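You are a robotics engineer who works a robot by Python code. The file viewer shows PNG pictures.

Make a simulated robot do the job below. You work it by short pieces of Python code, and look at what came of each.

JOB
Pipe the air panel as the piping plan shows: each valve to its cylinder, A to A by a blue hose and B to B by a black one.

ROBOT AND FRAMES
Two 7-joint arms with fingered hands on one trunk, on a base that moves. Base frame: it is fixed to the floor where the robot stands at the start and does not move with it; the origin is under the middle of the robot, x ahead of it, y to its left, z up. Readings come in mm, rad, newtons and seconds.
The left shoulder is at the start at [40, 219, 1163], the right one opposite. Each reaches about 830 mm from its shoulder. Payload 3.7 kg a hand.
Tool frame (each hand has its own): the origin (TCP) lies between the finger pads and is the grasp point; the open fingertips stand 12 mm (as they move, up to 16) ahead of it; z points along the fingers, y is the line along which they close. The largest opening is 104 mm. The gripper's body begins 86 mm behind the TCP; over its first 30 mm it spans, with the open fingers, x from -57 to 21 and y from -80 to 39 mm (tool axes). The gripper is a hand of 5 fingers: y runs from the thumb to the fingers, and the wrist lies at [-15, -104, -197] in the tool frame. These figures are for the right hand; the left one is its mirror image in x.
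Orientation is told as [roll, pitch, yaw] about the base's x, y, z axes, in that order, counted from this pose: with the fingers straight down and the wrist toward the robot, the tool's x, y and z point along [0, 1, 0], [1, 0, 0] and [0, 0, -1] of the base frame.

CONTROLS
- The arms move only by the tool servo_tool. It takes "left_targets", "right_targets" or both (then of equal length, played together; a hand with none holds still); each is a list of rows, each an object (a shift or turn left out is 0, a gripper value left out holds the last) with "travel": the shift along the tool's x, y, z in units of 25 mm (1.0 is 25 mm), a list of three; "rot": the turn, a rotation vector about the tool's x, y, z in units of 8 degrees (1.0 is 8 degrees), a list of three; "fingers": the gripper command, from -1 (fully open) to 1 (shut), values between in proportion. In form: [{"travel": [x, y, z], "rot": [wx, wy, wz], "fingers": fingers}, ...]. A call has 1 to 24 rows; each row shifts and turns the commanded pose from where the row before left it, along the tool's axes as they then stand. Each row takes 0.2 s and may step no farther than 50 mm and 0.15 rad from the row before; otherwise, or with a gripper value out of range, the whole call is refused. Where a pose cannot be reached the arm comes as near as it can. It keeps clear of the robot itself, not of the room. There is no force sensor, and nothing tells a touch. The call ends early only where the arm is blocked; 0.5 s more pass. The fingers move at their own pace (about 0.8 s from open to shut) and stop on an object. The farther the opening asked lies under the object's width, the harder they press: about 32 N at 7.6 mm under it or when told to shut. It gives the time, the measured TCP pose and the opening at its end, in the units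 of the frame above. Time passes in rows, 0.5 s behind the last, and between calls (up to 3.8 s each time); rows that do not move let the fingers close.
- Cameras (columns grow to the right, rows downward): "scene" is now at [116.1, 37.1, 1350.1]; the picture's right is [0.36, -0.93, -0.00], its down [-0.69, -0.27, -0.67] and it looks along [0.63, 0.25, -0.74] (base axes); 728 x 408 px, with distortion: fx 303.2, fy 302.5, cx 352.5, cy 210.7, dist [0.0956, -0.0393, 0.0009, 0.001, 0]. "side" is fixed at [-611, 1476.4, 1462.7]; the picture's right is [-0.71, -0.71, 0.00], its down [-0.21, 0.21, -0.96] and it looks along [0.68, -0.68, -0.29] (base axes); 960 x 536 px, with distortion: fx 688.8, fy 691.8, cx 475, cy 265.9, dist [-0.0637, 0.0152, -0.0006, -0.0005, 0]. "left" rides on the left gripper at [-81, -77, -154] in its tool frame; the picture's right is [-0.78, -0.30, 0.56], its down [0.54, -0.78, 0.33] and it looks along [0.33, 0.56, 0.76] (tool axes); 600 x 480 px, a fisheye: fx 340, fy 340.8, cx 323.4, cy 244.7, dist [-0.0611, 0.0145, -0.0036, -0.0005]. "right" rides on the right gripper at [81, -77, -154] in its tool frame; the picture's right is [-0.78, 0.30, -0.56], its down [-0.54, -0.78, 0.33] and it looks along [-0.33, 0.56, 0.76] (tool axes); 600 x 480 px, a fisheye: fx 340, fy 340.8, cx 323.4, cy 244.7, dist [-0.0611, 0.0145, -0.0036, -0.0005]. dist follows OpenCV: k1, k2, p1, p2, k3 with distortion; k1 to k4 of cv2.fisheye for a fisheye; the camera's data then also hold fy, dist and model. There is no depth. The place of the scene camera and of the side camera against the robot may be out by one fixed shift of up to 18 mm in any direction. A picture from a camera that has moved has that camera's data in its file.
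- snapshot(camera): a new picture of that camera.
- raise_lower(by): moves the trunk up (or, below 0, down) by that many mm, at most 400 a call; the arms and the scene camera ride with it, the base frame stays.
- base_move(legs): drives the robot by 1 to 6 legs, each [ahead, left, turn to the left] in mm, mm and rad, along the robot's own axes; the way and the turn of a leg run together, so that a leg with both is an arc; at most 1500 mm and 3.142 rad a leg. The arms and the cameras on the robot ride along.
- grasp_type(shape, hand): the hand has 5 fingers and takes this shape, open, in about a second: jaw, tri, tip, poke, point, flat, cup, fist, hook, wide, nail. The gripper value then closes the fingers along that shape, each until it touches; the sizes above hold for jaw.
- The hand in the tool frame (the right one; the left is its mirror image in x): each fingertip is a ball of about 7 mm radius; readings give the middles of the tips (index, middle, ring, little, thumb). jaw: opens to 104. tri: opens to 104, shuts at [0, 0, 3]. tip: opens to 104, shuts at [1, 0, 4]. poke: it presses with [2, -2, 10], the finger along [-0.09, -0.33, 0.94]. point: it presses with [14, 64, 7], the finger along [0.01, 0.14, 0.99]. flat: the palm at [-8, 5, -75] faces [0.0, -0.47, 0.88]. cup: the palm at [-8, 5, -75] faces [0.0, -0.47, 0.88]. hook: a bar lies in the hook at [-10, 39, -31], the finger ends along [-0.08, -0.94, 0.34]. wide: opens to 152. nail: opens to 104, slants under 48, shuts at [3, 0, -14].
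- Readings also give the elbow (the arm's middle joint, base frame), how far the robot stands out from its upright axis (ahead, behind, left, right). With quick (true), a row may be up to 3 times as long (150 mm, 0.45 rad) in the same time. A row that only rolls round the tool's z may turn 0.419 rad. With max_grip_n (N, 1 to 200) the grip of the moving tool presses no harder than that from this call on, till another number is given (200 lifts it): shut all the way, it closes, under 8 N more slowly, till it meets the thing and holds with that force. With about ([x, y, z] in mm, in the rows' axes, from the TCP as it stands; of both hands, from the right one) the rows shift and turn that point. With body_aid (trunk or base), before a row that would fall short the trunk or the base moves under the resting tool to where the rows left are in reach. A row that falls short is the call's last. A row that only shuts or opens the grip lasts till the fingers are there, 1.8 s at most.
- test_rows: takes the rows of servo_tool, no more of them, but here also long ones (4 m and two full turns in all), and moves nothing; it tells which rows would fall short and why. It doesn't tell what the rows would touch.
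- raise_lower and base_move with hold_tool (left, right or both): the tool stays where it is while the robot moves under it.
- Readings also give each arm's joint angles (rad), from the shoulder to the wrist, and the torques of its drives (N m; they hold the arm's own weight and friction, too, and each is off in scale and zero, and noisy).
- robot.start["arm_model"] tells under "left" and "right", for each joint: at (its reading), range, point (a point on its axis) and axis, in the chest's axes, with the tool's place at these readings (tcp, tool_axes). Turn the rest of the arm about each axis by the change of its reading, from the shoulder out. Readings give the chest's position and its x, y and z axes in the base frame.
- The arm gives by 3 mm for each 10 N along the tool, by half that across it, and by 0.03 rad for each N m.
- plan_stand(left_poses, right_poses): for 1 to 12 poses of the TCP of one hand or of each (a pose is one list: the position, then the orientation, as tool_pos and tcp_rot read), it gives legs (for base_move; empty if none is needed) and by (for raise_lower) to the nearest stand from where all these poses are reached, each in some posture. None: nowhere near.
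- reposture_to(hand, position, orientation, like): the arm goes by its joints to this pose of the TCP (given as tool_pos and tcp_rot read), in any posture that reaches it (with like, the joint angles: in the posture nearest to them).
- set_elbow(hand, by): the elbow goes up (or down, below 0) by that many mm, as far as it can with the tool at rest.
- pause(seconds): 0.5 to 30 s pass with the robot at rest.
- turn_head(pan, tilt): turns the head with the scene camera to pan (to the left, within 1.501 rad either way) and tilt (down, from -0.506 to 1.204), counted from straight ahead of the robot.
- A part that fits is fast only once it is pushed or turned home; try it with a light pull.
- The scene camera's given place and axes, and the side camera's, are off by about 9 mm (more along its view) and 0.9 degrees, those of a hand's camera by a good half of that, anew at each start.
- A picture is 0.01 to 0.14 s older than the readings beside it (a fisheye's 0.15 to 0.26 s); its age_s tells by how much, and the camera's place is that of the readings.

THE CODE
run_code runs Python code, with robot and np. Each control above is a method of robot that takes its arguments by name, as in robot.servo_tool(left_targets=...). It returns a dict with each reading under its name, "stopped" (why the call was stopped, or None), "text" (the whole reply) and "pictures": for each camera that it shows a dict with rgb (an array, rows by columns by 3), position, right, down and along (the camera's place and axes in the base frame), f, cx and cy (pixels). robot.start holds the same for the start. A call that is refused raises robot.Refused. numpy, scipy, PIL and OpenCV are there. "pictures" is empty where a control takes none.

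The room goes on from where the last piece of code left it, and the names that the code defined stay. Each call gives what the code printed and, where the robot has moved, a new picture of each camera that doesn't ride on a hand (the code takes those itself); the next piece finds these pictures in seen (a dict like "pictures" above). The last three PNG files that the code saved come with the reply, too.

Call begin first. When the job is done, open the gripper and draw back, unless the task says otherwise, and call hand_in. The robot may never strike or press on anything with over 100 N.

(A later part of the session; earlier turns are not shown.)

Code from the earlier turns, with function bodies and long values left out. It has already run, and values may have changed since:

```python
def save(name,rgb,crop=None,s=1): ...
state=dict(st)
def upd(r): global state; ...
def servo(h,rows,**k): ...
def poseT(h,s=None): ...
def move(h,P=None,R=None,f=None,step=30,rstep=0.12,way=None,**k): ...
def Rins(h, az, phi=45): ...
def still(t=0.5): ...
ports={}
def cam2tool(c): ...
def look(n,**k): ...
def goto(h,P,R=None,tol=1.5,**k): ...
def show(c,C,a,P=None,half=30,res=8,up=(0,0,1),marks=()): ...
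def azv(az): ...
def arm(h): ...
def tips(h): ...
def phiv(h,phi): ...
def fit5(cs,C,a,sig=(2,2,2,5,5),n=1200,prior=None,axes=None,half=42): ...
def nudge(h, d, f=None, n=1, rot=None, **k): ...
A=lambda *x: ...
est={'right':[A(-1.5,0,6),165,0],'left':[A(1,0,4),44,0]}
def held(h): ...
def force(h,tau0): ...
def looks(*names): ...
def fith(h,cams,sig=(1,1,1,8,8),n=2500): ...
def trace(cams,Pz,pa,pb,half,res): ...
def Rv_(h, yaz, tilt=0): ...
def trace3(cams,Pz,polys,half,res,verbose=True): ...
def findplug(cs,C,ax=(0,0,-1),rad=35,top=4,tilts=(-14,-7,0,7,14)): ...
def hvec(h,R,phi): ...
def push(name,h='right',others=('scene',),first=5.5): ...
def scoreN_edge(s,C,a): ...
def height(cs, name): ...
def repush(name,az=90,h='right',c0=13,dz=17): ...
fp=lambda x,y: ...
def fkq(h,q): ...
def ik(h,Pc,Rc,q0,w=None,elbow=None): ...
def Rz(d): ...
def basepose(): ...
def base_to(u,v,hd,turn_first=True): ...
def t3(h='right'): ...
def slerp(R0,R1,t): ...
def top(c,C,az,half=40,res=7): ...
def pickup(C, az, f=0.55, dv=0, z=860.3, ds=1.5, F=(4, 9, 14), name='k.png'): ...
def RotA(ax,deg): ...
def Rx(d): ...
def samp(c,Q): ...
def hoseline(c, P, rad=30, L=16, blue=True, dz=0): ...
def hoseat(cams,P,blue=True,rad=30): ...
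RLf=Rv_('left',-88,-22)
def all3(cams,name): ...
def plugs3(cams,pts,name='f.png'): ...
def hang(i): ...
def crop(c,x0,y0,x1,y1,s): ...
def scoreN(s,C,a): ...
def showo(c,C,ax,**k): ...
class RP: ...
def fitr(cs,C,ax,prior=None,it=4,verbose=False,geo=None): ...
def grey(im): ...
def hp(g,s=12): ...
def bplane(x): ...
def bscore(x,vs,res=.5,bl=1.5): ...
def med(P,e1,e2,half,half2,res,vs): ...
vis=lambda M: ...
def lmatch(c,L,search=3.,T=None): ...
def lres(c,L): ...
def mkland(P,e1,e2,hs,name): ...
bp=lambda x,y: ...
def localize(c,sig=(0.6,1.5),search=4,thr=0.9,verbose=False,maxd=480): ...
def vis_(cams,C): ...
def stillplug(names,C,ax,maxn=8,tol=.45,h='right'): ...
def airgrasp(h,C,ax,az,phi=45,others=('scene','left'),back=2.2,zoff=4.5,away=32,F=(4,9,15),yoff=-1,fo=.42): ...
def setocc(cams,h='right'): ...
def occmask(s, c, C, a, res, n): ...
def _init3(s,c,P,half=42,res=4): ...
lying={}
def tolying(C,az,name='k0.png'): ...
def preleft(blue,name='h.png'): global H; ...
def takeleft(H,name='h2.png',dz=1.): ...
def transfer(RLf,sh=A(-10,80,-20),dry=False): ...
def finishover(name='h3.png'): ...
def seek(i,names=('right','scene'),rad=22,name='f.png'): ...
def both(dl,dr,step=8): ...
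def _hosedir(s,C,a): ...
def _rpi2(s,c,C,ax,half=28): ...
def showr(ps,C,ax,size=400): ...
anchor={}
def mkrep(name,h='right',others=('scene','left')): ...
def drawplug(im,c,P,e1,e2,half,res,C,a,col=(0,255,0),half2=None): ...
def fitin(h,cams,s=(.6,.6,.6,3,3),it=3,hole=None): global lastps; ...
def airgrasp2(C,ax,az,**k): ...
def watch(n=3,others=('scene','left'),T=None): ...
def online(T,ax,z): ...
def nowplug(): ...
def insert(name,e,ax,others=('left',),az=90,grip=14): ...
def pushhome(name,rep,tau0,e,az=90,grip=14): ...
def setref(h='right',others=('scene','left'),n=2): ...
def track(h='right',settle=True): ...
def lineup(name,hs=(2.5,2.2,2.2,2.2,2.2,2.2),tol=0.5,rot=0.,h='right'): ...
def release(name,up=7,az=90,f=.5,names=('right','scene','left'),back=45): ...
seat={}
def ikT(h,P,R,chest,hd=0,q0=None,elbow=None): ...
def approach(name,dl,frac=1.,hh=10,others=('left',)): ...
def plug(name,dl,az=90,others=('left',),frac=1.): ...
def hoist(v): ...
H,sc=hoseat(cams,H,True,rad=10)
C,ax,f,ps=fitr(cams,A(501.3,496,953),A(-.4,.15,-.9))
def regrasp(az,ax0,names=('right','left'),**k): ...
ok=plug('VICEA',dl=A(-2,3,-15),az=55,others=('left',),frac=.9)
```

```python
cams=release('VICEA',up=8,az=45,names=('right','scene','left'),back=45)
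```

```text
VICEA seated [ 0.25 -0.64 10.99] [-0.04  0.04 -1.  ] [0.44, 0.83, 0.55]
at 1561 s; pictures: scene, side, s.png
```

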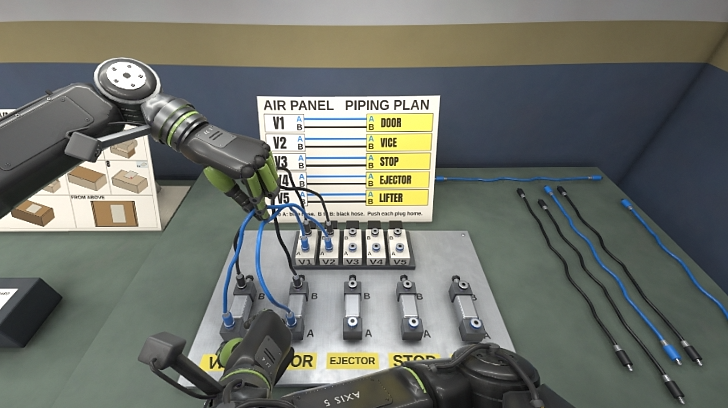

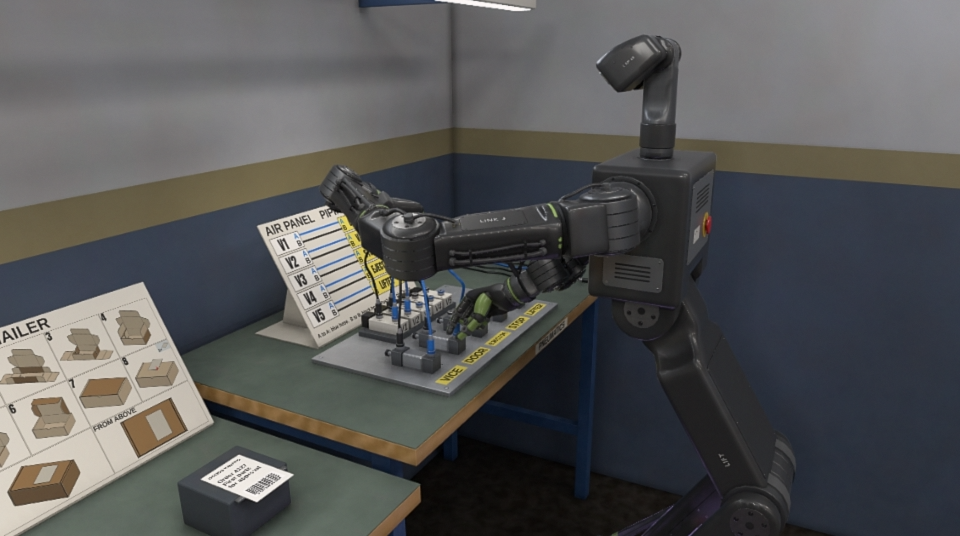

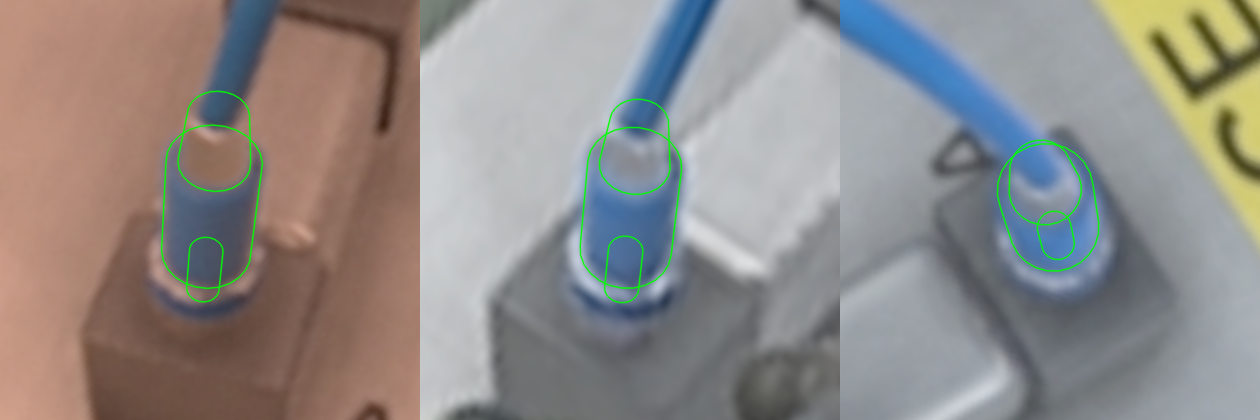

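```python
def leftoff(up=(40,35)):
    servo('left',[{'fingers':.75},{},{'fingers':.55},{},{}],max_grip_n=4)
    for u in up: nudge('left',A(0,0,u),n=5)
    still(.6)
def seatof(name,cams,img=None):
    T=ports[name]; setocc(cams); vis=vis_(cams,T); C,ax,f,ps=fitr(vis,T+A(0,0,10.6),A(0,0,-1)); print(name,'seated',C-T,ax,f,[c['name'] for c in vis]); seat[name]=(C-T,ax)
    im=np.hstack([show(c,C,ax,half=30,res=6) for c in cams])
    if img: save(img,im)
    return C,ax,im
leftoff()
cams=looks('right','scene','left'); all3(cams,'a.png'); seatof('VICEA',cams,'s.png');
```

```text
VICEA seated [ 0.4  -0.71 11.  ] [-0.05  0.05 -1.  ] [0.41, 0.84, 0.51] ['right', 'scene', 'left']
at 1568 s; pictures: scene, side, a.png, s.png
```

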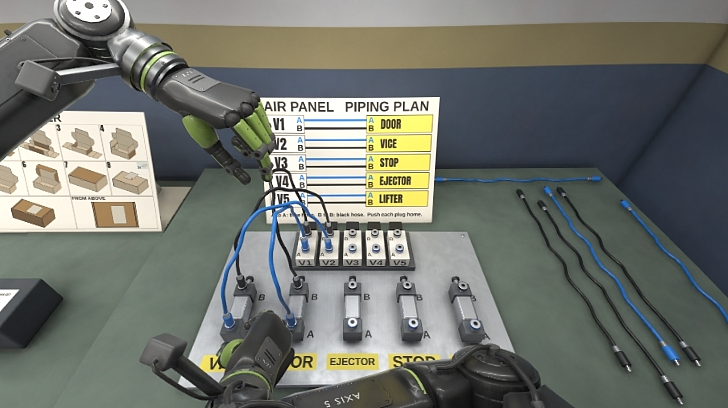

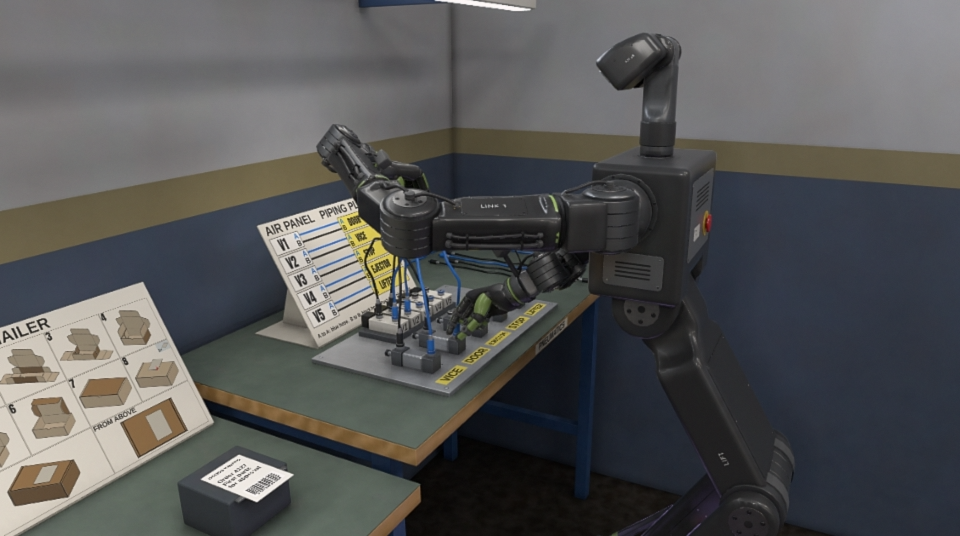

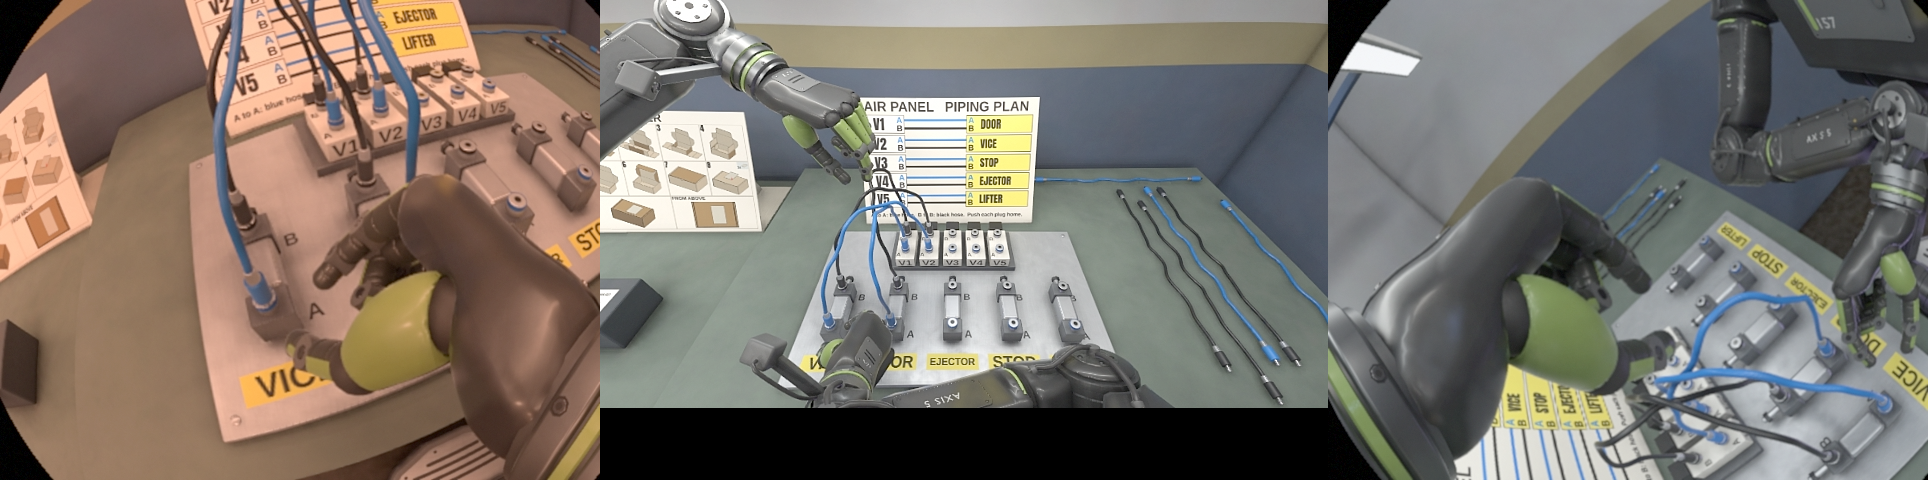

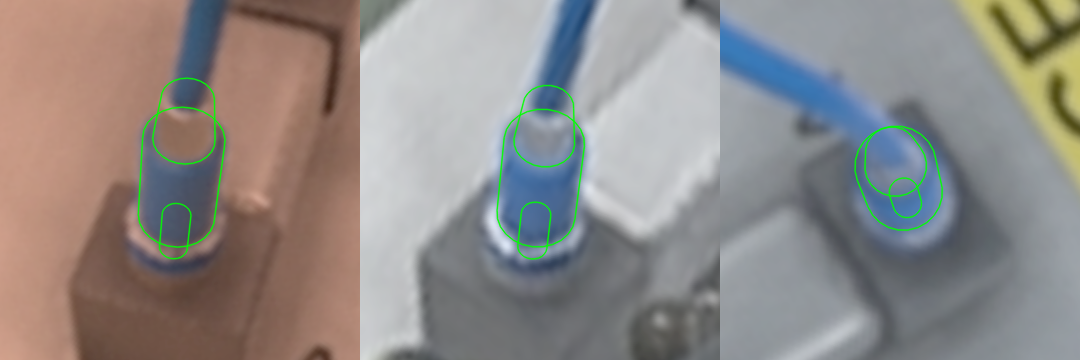

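```python
def repush(name,az,others=('scene','left'),hi=7.5,deep=7,names=None,backaz=None):
    T=ports[name]; Rg=Rins('right',az,45); off=A(0,-.5,5.0); Cg=T+A(0,0,10.5+hi); G=Cg-Rg@off
    goto('right',G-28*azv(az)+A(0,0,6),Rg,f=.42,tol=5,step=12)
    for i in range(3):
        c=look('right'); P,R=cam2tool(c); e=Cg-R@off-P
        if i and np.linalg.norm(e)<.8: break
        nudge('right',e*(1 if i==0 else .85),n=4 if i==0 else 2)
    for Fo in (4,9,15): servo('right',[{'fingers':1}],max_grip_n=Fo)
    print('grip',tips('right')[0].ravel()); tau0=np.array(state['right_joint torques']); done=0
    if held('right')>17:
        for i in range(3):
            nudge('right',A(0,0,-deep/2)-.3*azv(az),n=2); done+=deep/2; F=force('right',tau0); print('push',F,poseT('right')[0]-T)
            if F[2]<-15: break
    return release(name,up=max(0,done-2),az=az if backaz is None else backaz,names=('right',)+others)
cams=repush('VICEA',55,backaz=45)
```

```text
grip [12.3  3.   2.1 -1.2 -9.2  2.6]
VICEA seated [-0.36 -1.5  12.04] [ 0.01  0.09 -1.  ] [0.4, 0.86, 0.49]
at 1578 s; pictures: scene, side, s.png
```

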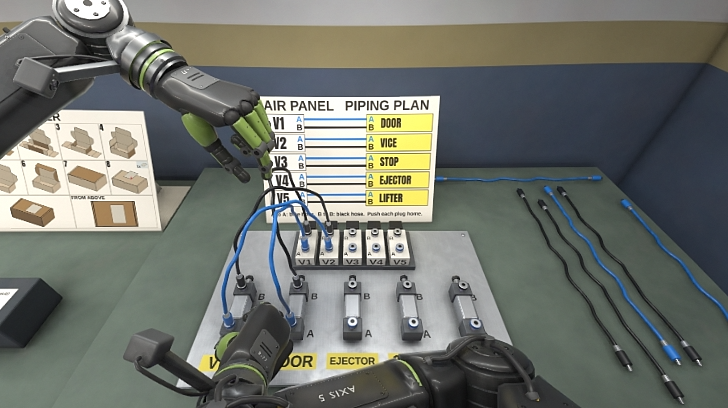

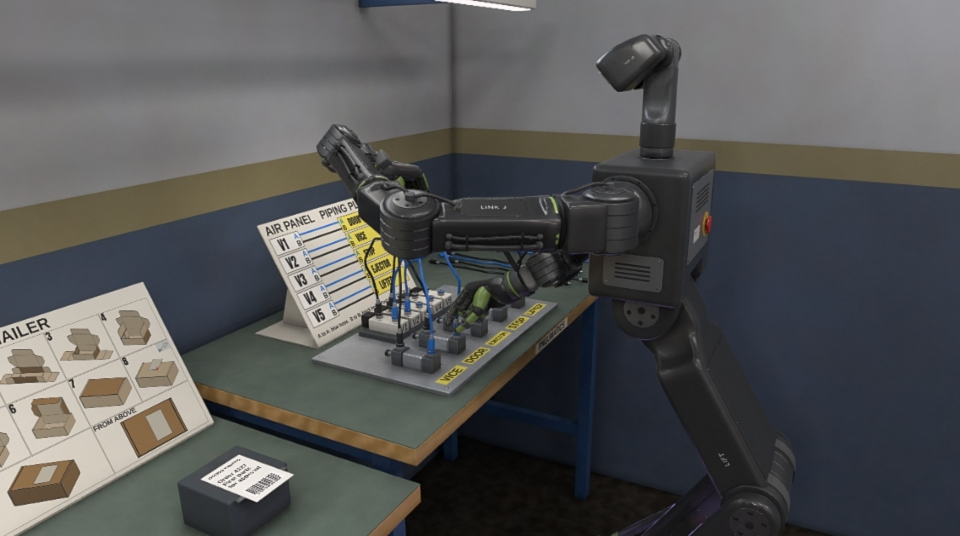

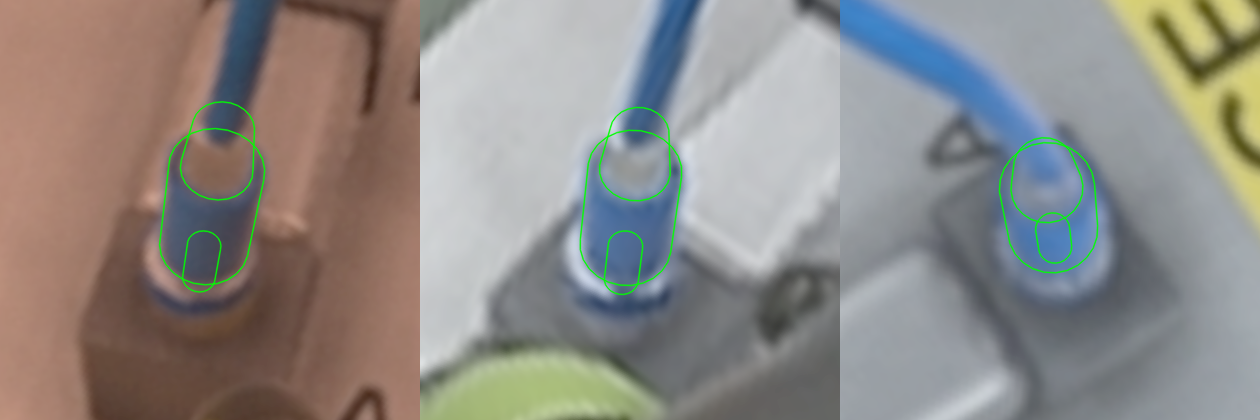

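```python
T=ports['VICEA']; C,ax=T+seat['VICEA'][0],seat['VICEA'][1]
ok=airgrasp2(C,ax,55,others=('left',),back=3.2,zoff=5.0,F=(4,8,11),away=28); print(ok)
```

```text
near [528.51 495.56 915.38] (array([14.73, -1.95, 28.83]), 45.7, -0.7) [0.46, 0.48]
in [528.56 495.6  915.33] (array([-1.12, -0.61,  6.98]), 45.5, -0.2) [0.42, 0.52]
in [528.44 495.52 915.3 ] (array([-1.81, -0.64,  7.51]), 45.8, -0.4) [0.4, 0.48]
in [528.53 495.52 915.28] (array([-2.12, -1.39,  7.04]), 45.8, -0.3) [0.43, 0.47]
F 4 [  1.3  10.6   3.1   0.6 -13.3   3.1] 10.4
F 8 [  1.3  10.6   3.1   0.1 -13.2   3.1] 8.8
F 11 [  1.3  10.6   3.1   0.1 -13.2   3.1] 8.9
held [array([-2.31, -1.34,  7.53]), 47.3, 0.0] [0.45, 0.48]
anchor 3.7771047310181616
True
at 1588 s; pictures: scene, side, g.png
```

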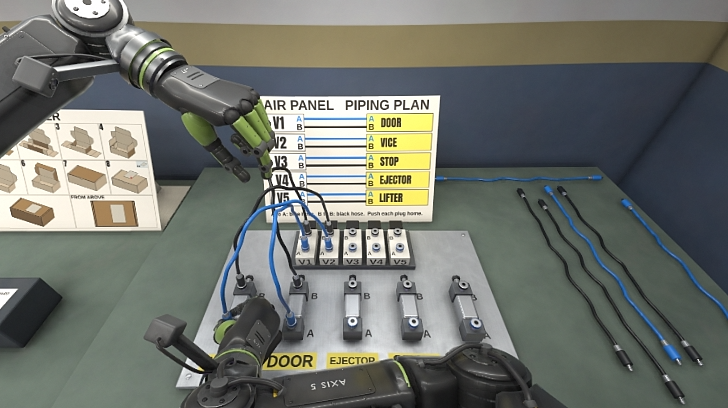

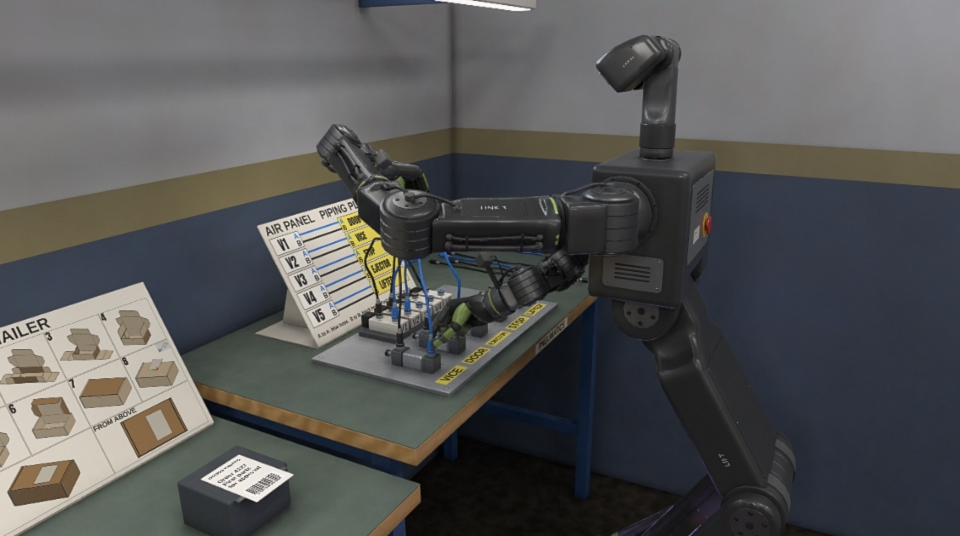

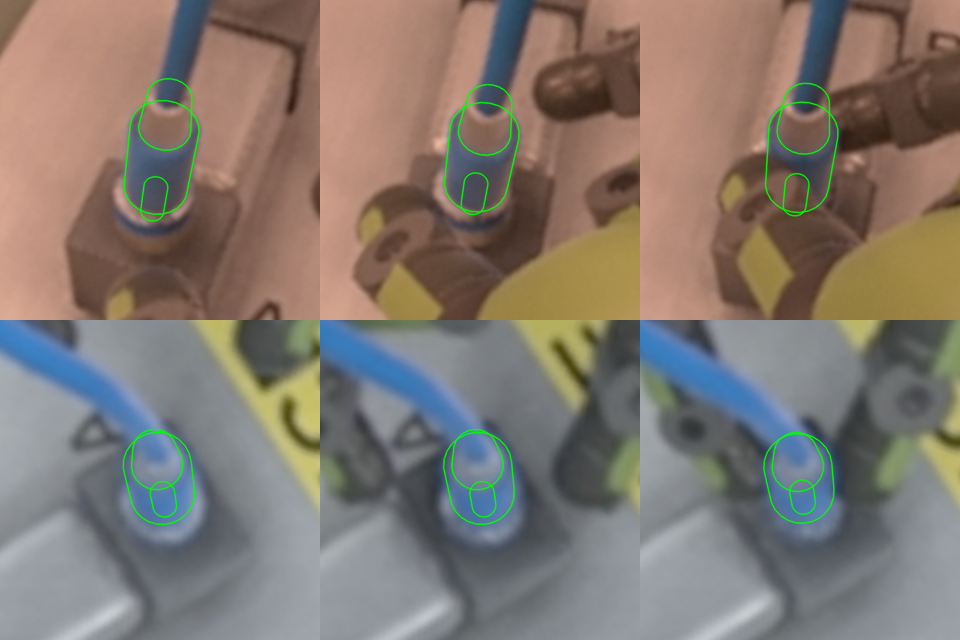

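```python
def pushmore(name,az,others,n=4,grip=15):
    T=ports[name]; anchor['right']=None; rep=mkrep(name,others=others); tau0=np.array(state['right_joint torques']); e=rep('s',True)
    for i in range(n):
        C,ax=nowplug(); off=(C-T)[:2]; z0=e[2]
        nudge('right',A(*np.clip(-off*1.2,-3,3),-3.5),n=3,max_grip_n=grip); e=rep('p%d'%i,True); F=force('right',tau0)
        if e[2]<-9.4 and (abs(e[2]-z0)<.5 or F[2]<-15): return True
        if F[2]<-21 or held('right')<17 or est['right'][0][2]-est['right'][0][0]<-1: break
    return False
print(pushmore('VICEA',55,('left',)))
```

```text
s by hand [-0.18  0.12 -7.96] seen [-0.08  0.25 -7.94] ax [-0.01  0.06 -1.  ] [array([-2.23, -1.36,  7.59]), 47.1, 0.1] F [-0.17  0.52 -0.03] [  1.3  10.6   3.1   0.1 -13.2   3.1]
p0 by hand [  0.2    0.63 -10.  ] seen [-0.52  0.71 -8.52] ax [-0.07  0.03 -1.  ] [array([-0.43, -1.26,  7.46]), 51.1, -2.2] F [-0.97  1.73 -4.8 ] [  3.6   8.9   4.2   2.2 -12.    3.7]
p1 by hand [-0.05  0.67 -8.88] seen [-0.92  0.39 -9.02] ax [-0.1   0.04 -0.99] [array([-0.92, -1.24,  7.17]), 51.7, -3.8] F [-2.27  2.72 -7.59] [  1.3   9.6   4.4   4.2 -11.7   3. ]
p2 by hand [ -1.14   0.52 -11.21] seen [-0.68  0.13 -9.38] ax [-0.11  0.03 -0.99] [array([ 0.65, -0.6 ,  6.2 ]), 52.6, -4.1] F [ -1.3    3.89 -10.93] [  0.9  10.    3.7   3.5 -11.7   2.5]
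p3 by hand [ -2.33   0.67 -10.04] seen [ 0.22 -0.25 -9.33] ax [ 0.01  0.01 -1.  ] [array([ 1.17, -0.14,  5.5 ]), 49.9, 2.0] F [ -3.98   5.22 -15.26] [  0.9  10.    3.7   2.7 -12.1   2.3]
False
at 1595 s; pictures: scene, side, p.png
```

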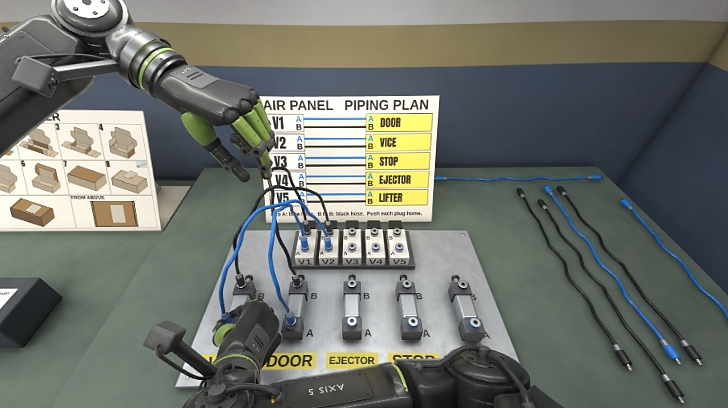

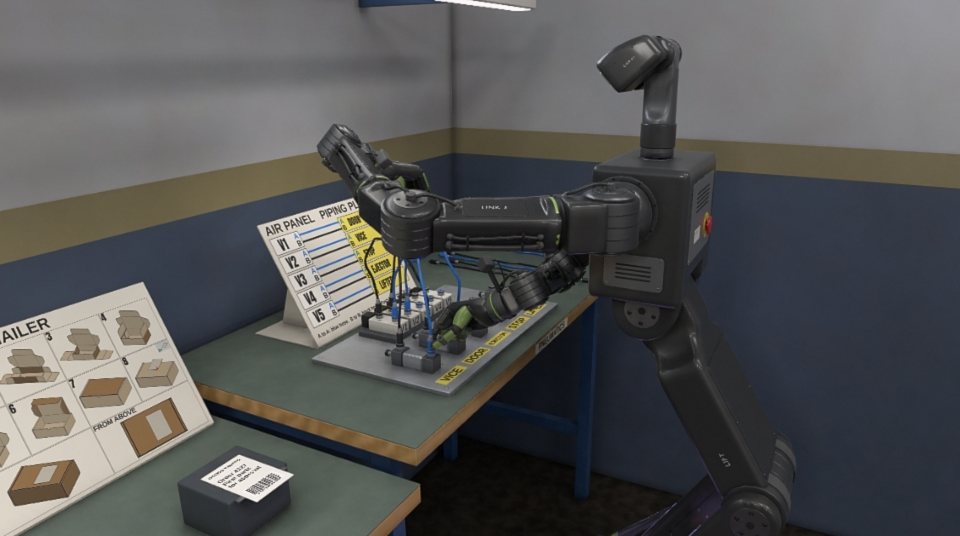

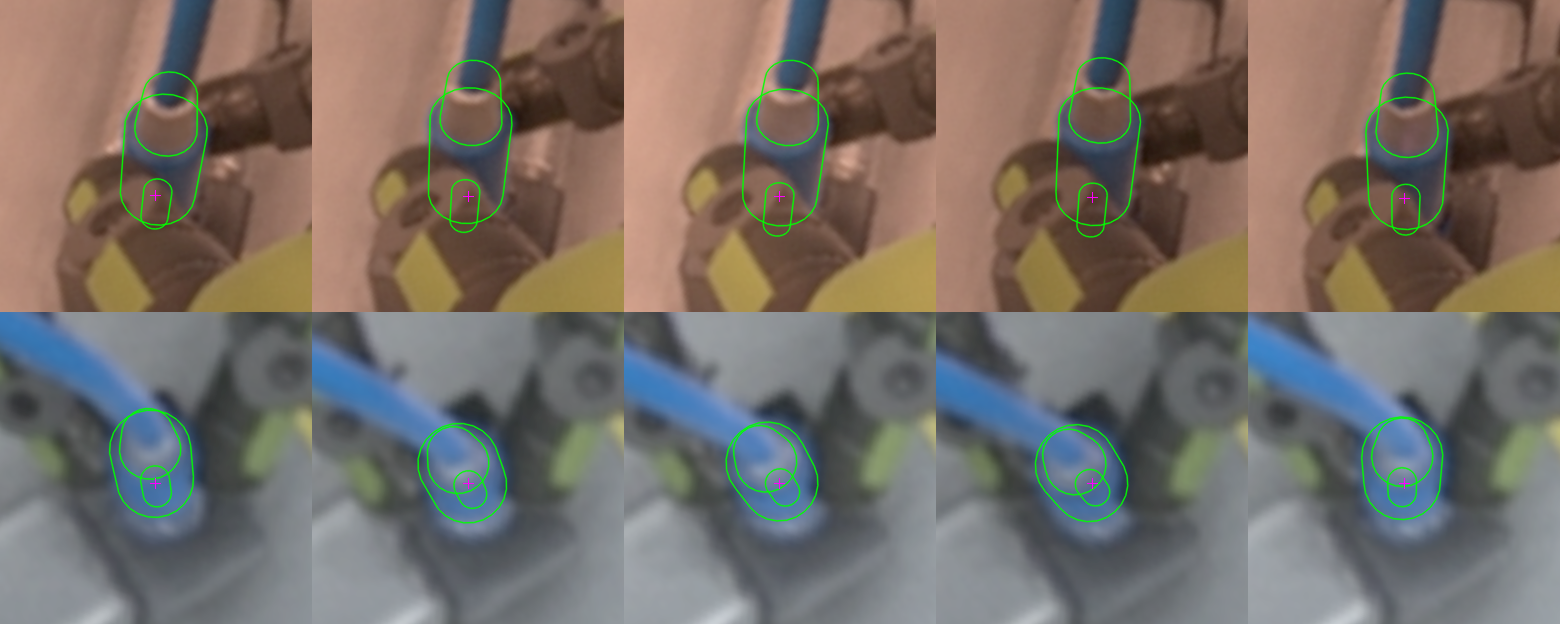

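```python
nudge('right',A(0,0,-3),n=2)
cams=release('VICEA',up=5.5,az=45,names=('right','scene','left'),back=45)
```

```text
VICEA seated [-0.33 -0.14 11.07] [ 0.01  0.   -1.  ] [0.39, 0.82, 0.65]
at 1600 s; pictures: scene, side, s.png
```

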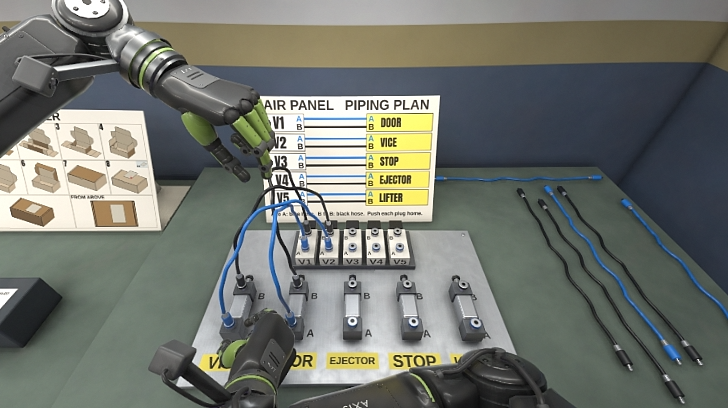

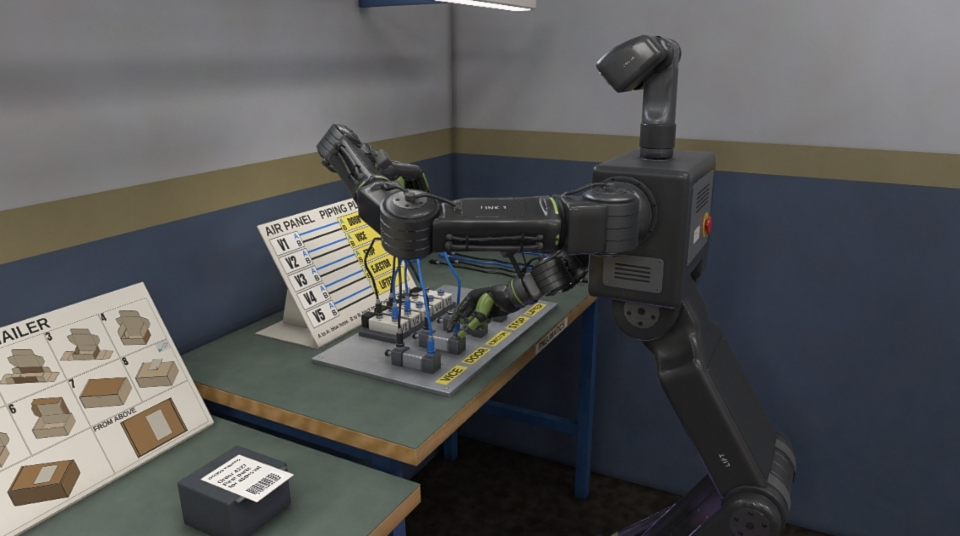

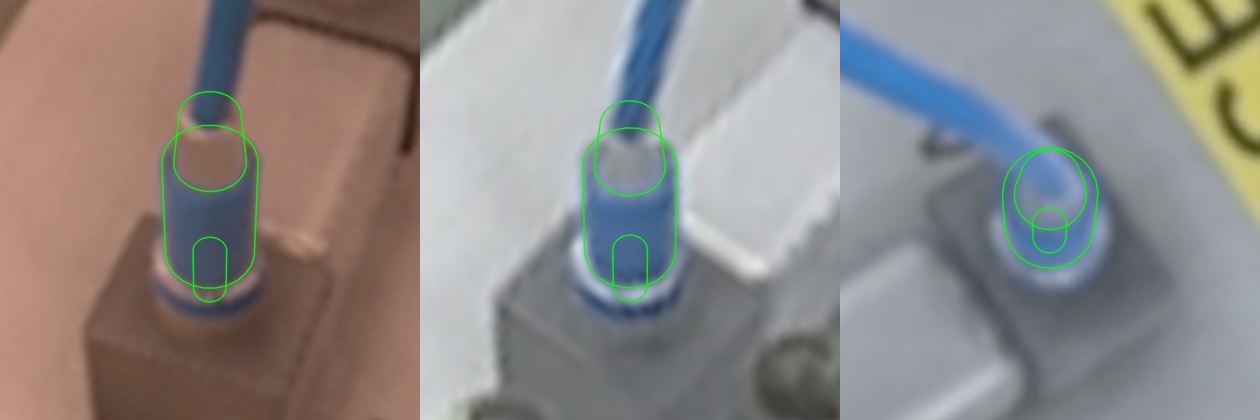

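```python
move('right',way=[(A(462,455,965),Rins('right',55,45)),(A(440,410,960),Rins('right',75,42)),(A(450,320,955),Rins('right',90,42)),(A(540,250,985),Rins('right',90,45)),(A(600,130,1060),Rins('right',85,45))],step=25); arm('right')
move('left',A(600,430,1260),Rv_('left',-100,-20),step=20); arm('left')
upd(robot.raise_lower(by=-42)); base_to(130,200,0); print(poseT('left')[0],poseT('right')[0])
print(lying)
```

```text
miss right [ 0.67 -0.79  3.2 ] 0.6
right q [ 1.34  1.29 -1.4   2.14  1.24 -0.6   1.33] elbow [ 267.27 -213.47 1190.5 ] tcp [ 599.33  130.79 1056.8 ] w 28.2
left q [ 1.77  0.68 -1.2   1.22  2.44 -1.57 -0.93] elbow [ 418.03  708.23 1268.3 ] tcp [ 601.21  428.03 1261.  ] w 24.1
base (array([ 130.79,  202.4 , 1169.9 ]), np.float64(0.16296535846663826)) [577.0, 339.0, 475.0, 589.0]
[ 606.34  328.16 1218.9 ] [ 603.23   31.72 1014.1 ]
{'k1': (array([468.31, -86.72, 856.2 ]), np.float64(177.60286022288432)), 'k2': (array([ 496.85, -166.23,  856.2 ]), np.float64(179.3594701692555)), 'k3': (array([ 449.1 , -214.09,  856.2 ]), np.float64(182.21574408189457)), 'b1': (array([ 506.36, -252.28,  856.2 ]), np.float64(180.26673957518207)), 'k4': (array([ 505.81, -286.35,  856.2 ]), np.float64(179.75648916044167)), 'b2': (array([ 482.24, -331.19,  856.2 ]), np.float64(182.36756335462346))}
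at 1610 s; pictures: scene, side
```

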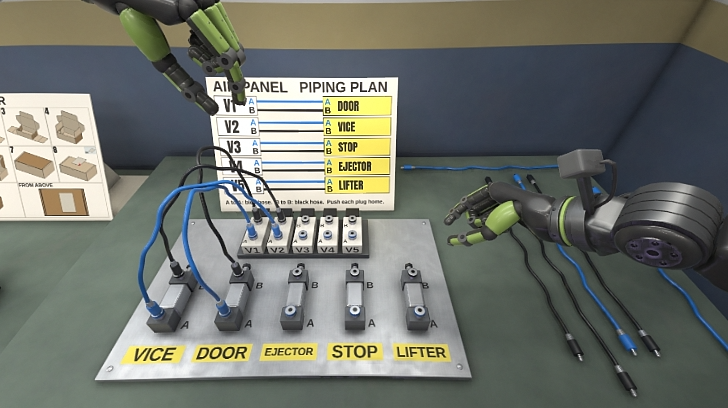

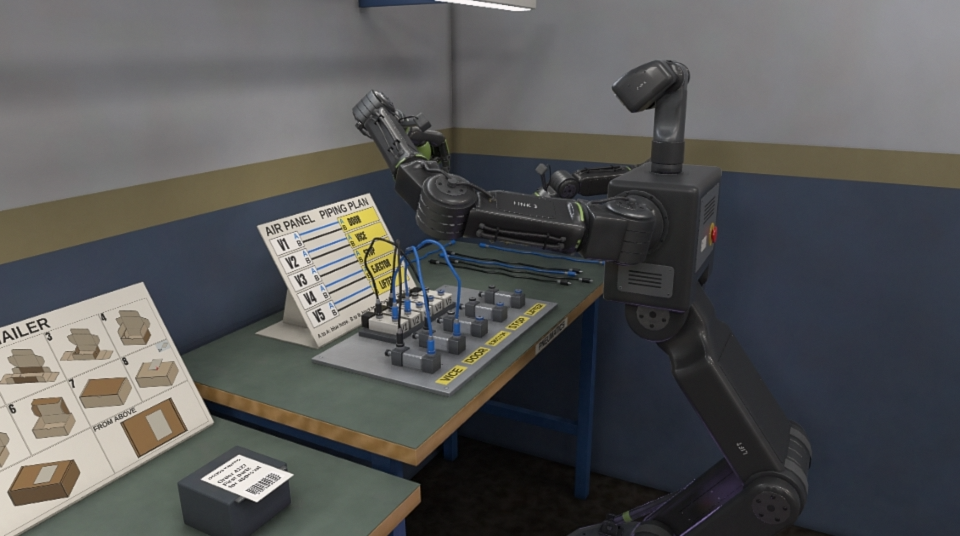

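```python
upd(robot.set_elbow(hand='right',by=-90)); arm('right')
move('left',A(600,320,1250),Rv_('left',-95,-20))
C,az=tolying(*lying['b1'])
```

```text
right q [ 0.64  1.11 -0.55  2.14  1.19 -0.92  1.19] elbow [ 270.61 -293.86 1061.5 ] tcp [ 604.35   33.99 1015.  ] w 28.2
miss right [ 2.74  2.07 -2.1 ] 0.2
right q [ 0.45  1.28 -0.36  1.39  1.94 -1.66 -1.6 ] elbow [ 227.74 -312.65 1092.  ] tcp [ 506.82 -251.15  903.2 ] w 21.0
[ 506.87 -252.88  856.2 ] 179.89400203141014 77.00840577728214
at 1622 s; pictures: scene, side, k0.png
```

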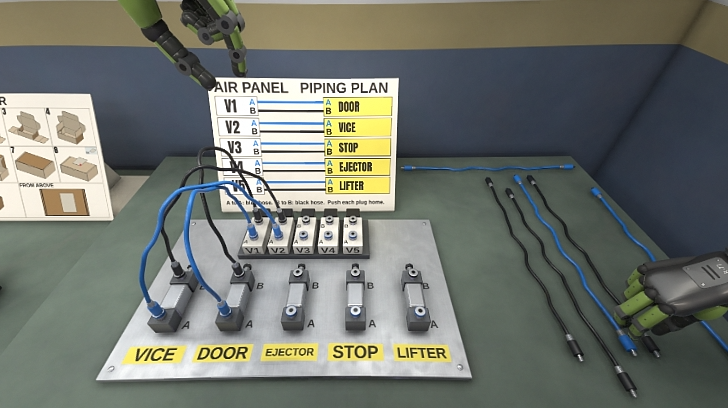

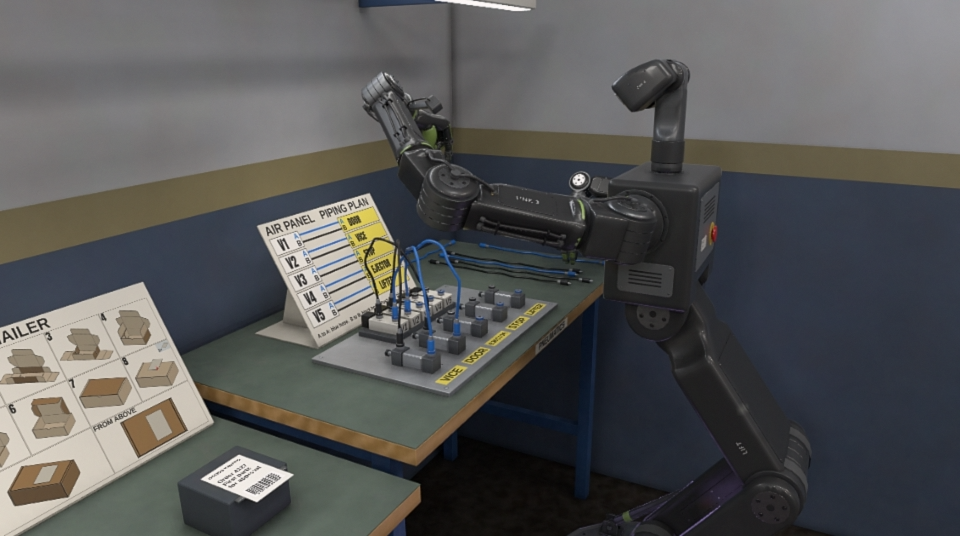

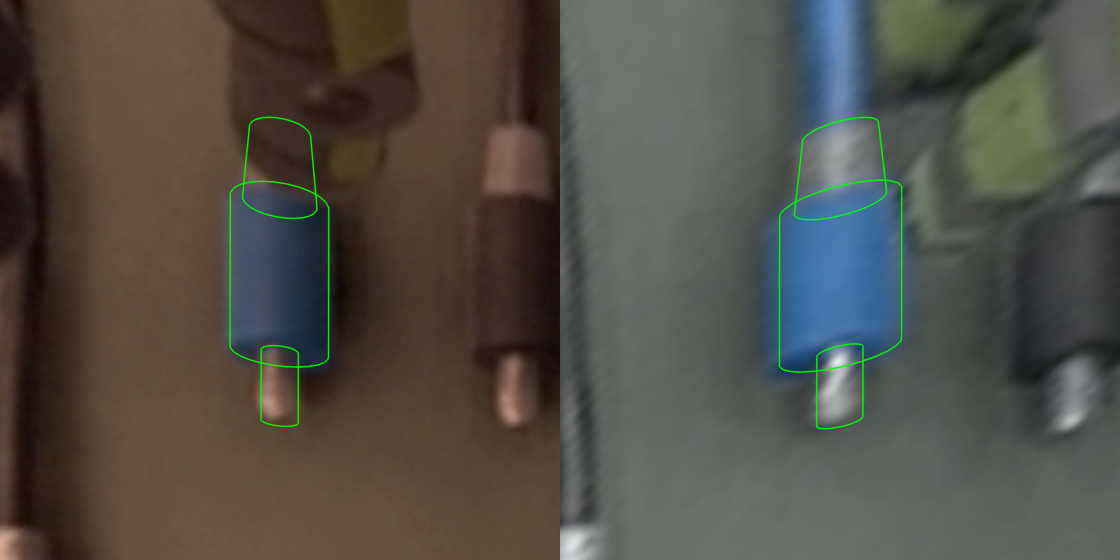

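```python
print(t3())
pickup(C,az,f=.57,dv=1.5)
```

```text
[  9.3  19.1   3.8  -7.9  19.1   4.2   0.1 -20.    3.4]
plug [ 507.48 -252.81  856.2 ] 179.82983875642117 80.61984170159936 cam-tool [ 0.52 -0.13  0.12]
down [ 509.57 -251.05  861.6 ] [  9.   18.6   4.   -9.7  17.8   3.6   0.1 -19.2   2.2] [ 0.84  0.4  -5.5 ]
4 [  9.    9.6   5.5  -9.7  11.    4.    0.5 -16.    3.8] 5.1
9 [  9.    8.6   4.1  -7.5  10.1   4.6   0.1 -14.1   2.8] 7.0
14 [  9.4   8.1   4.3  -9.5   8.9   3.9   0.1 -14.1   2.8] 6.2
up [  9.4   8.1   4.3  -8.5   8.6   4.    0.1 -14.1   2.8] 5.3
at 1630 s; pictures: scene, side, k.png
```

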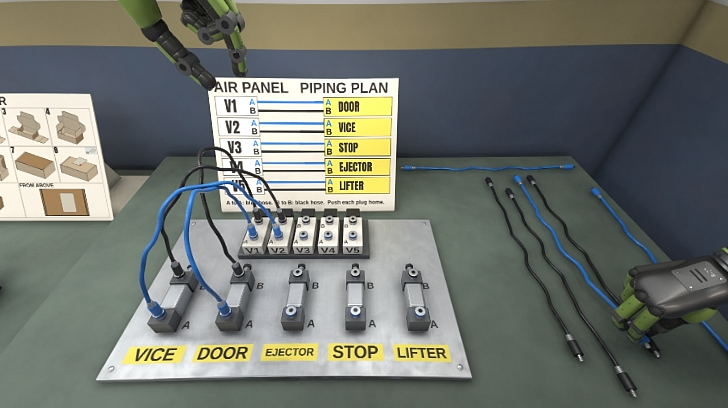

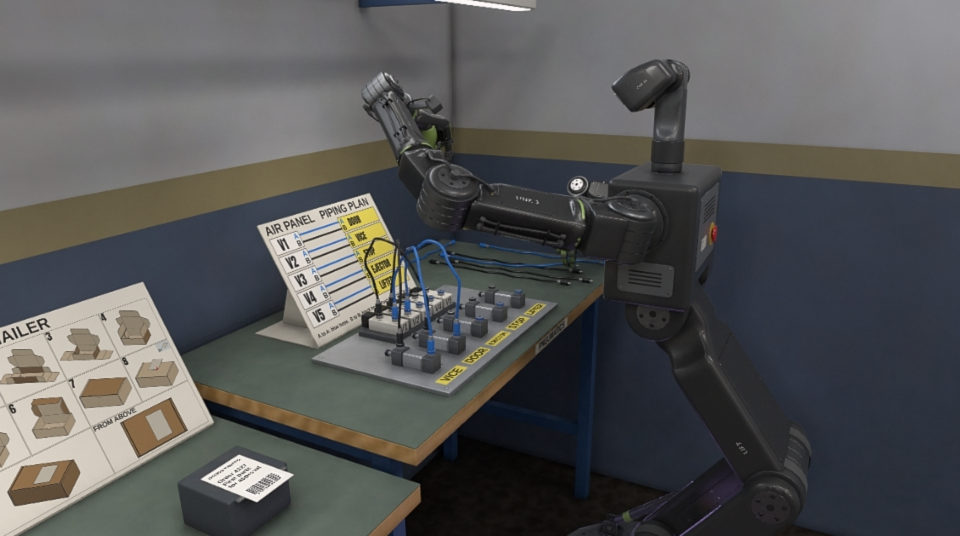

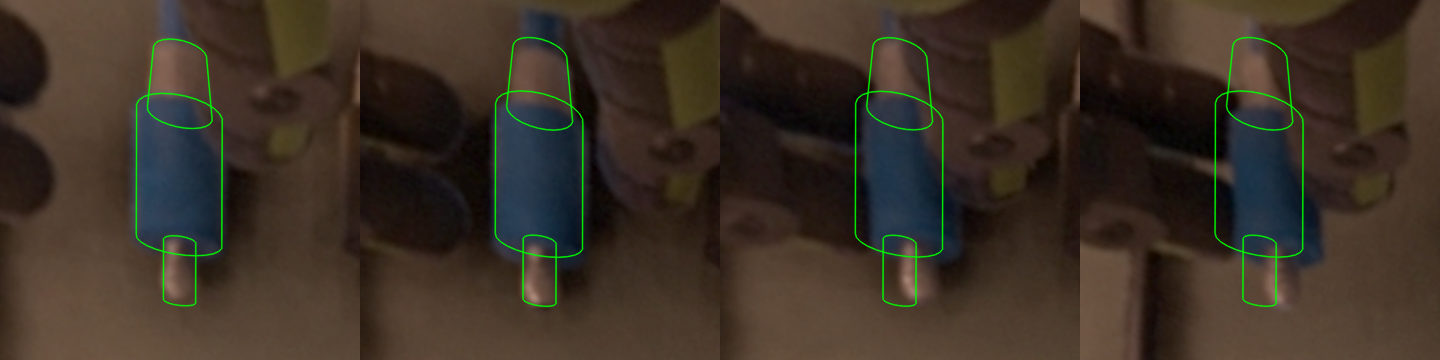

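```python
if hoist(-287):
    upd(robot.set_elbow(hand='right',by=-65)); arm('right'); preleft(True)
```

```text
miss right [ 1.84 -3.55 -0.6 ] 0.2
[  8.6   8.7   3.8  -9.4   9.1   3.    0.1 -13.7   4.6]
right q [ 1.52  0.95 -0.44  1.54  1.53 -1.08  1.53] elbow [ 360.99 -267.43 1178.2 ] tcp [ 660.94  -70.94 1451.3 ] w 4.5
right q [ 1.46  0.78 -0.18  1.52  1.35 -1.28  1.5 ] elbow [ 400.31 -233.54 1157.9 ] tcp [ 661.23  -71.03 1450.9 ] w 5.0
left q [ 1.83  0.07 -1.41  1.56  0.83 -1.07  2.37] elbow [ 473.24  427.41 1255.5 ] tcp [ 655.12   -7.88 1232.5 ] w 34.6
[ 674.63  -73.9  1230.  ] [array([114.1,  -0.5,  -0.1]), array([79.3,  0.2, -0.1])]
[ 675.63  -73.52 1230.  ] [array([117.1,  -0.5,  -0.1]), array([85.4,  0. , -0.1])]
[ 675.95  -73.93 1230.  ] [array([118.8,  -0.5,  -0.1]), array([84.3,  0.2, -0.1])]
at 1655 s; pictures: scene, side, h.png
```

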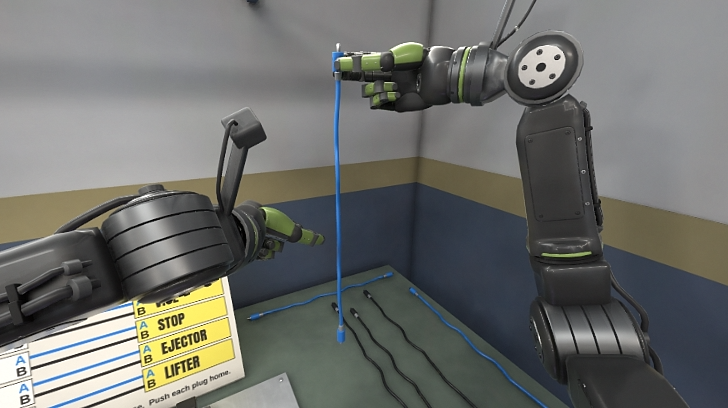

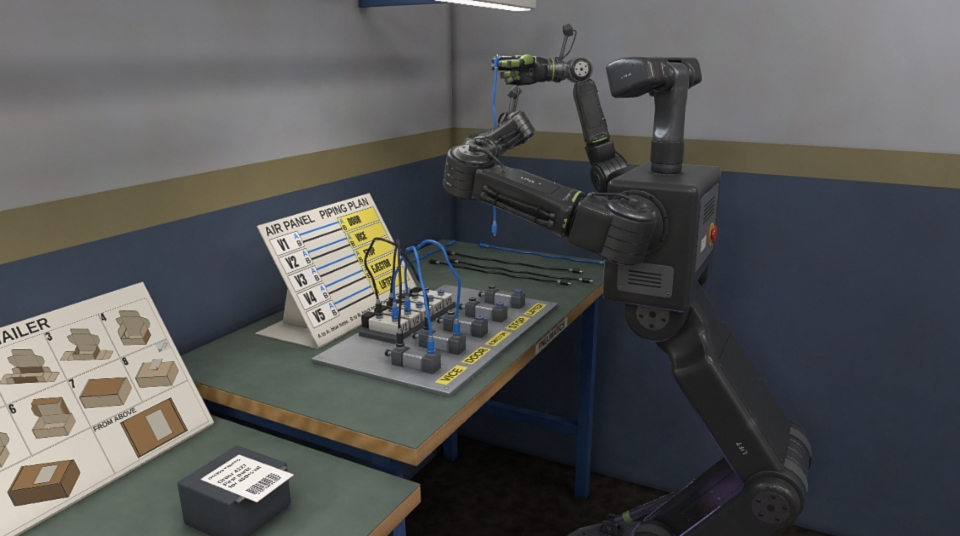

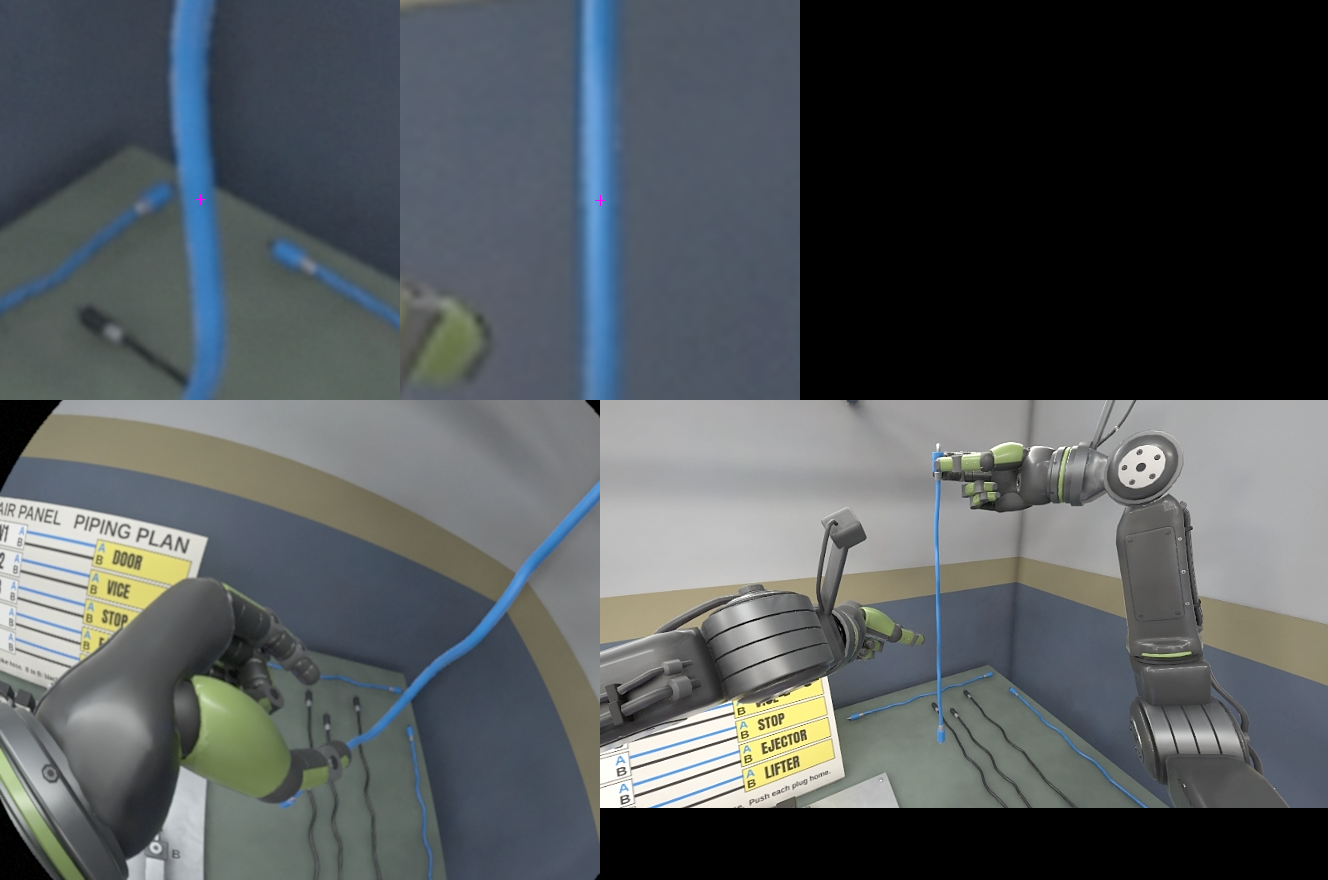

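```python
takeleft(H); print(transfer(RLf,dry=True))
```

```text
miss left [ 0.05  3.36 -0.6 ] 0.4
[-1.1  5.9  4.3 -0.3 -4.3  4. ] 0.2
left q [ 1.89 -0.13 -1.51  1.27  0.88 -0.94  2.38] elbow [ 464.66  360.71 1272.1 ] tcp [ 676.15  -72.14 1229.1 ] w 0.2
every row is in reach
every row is in reach
True
at 1662 s; pictures: scene, side, h2.png
```

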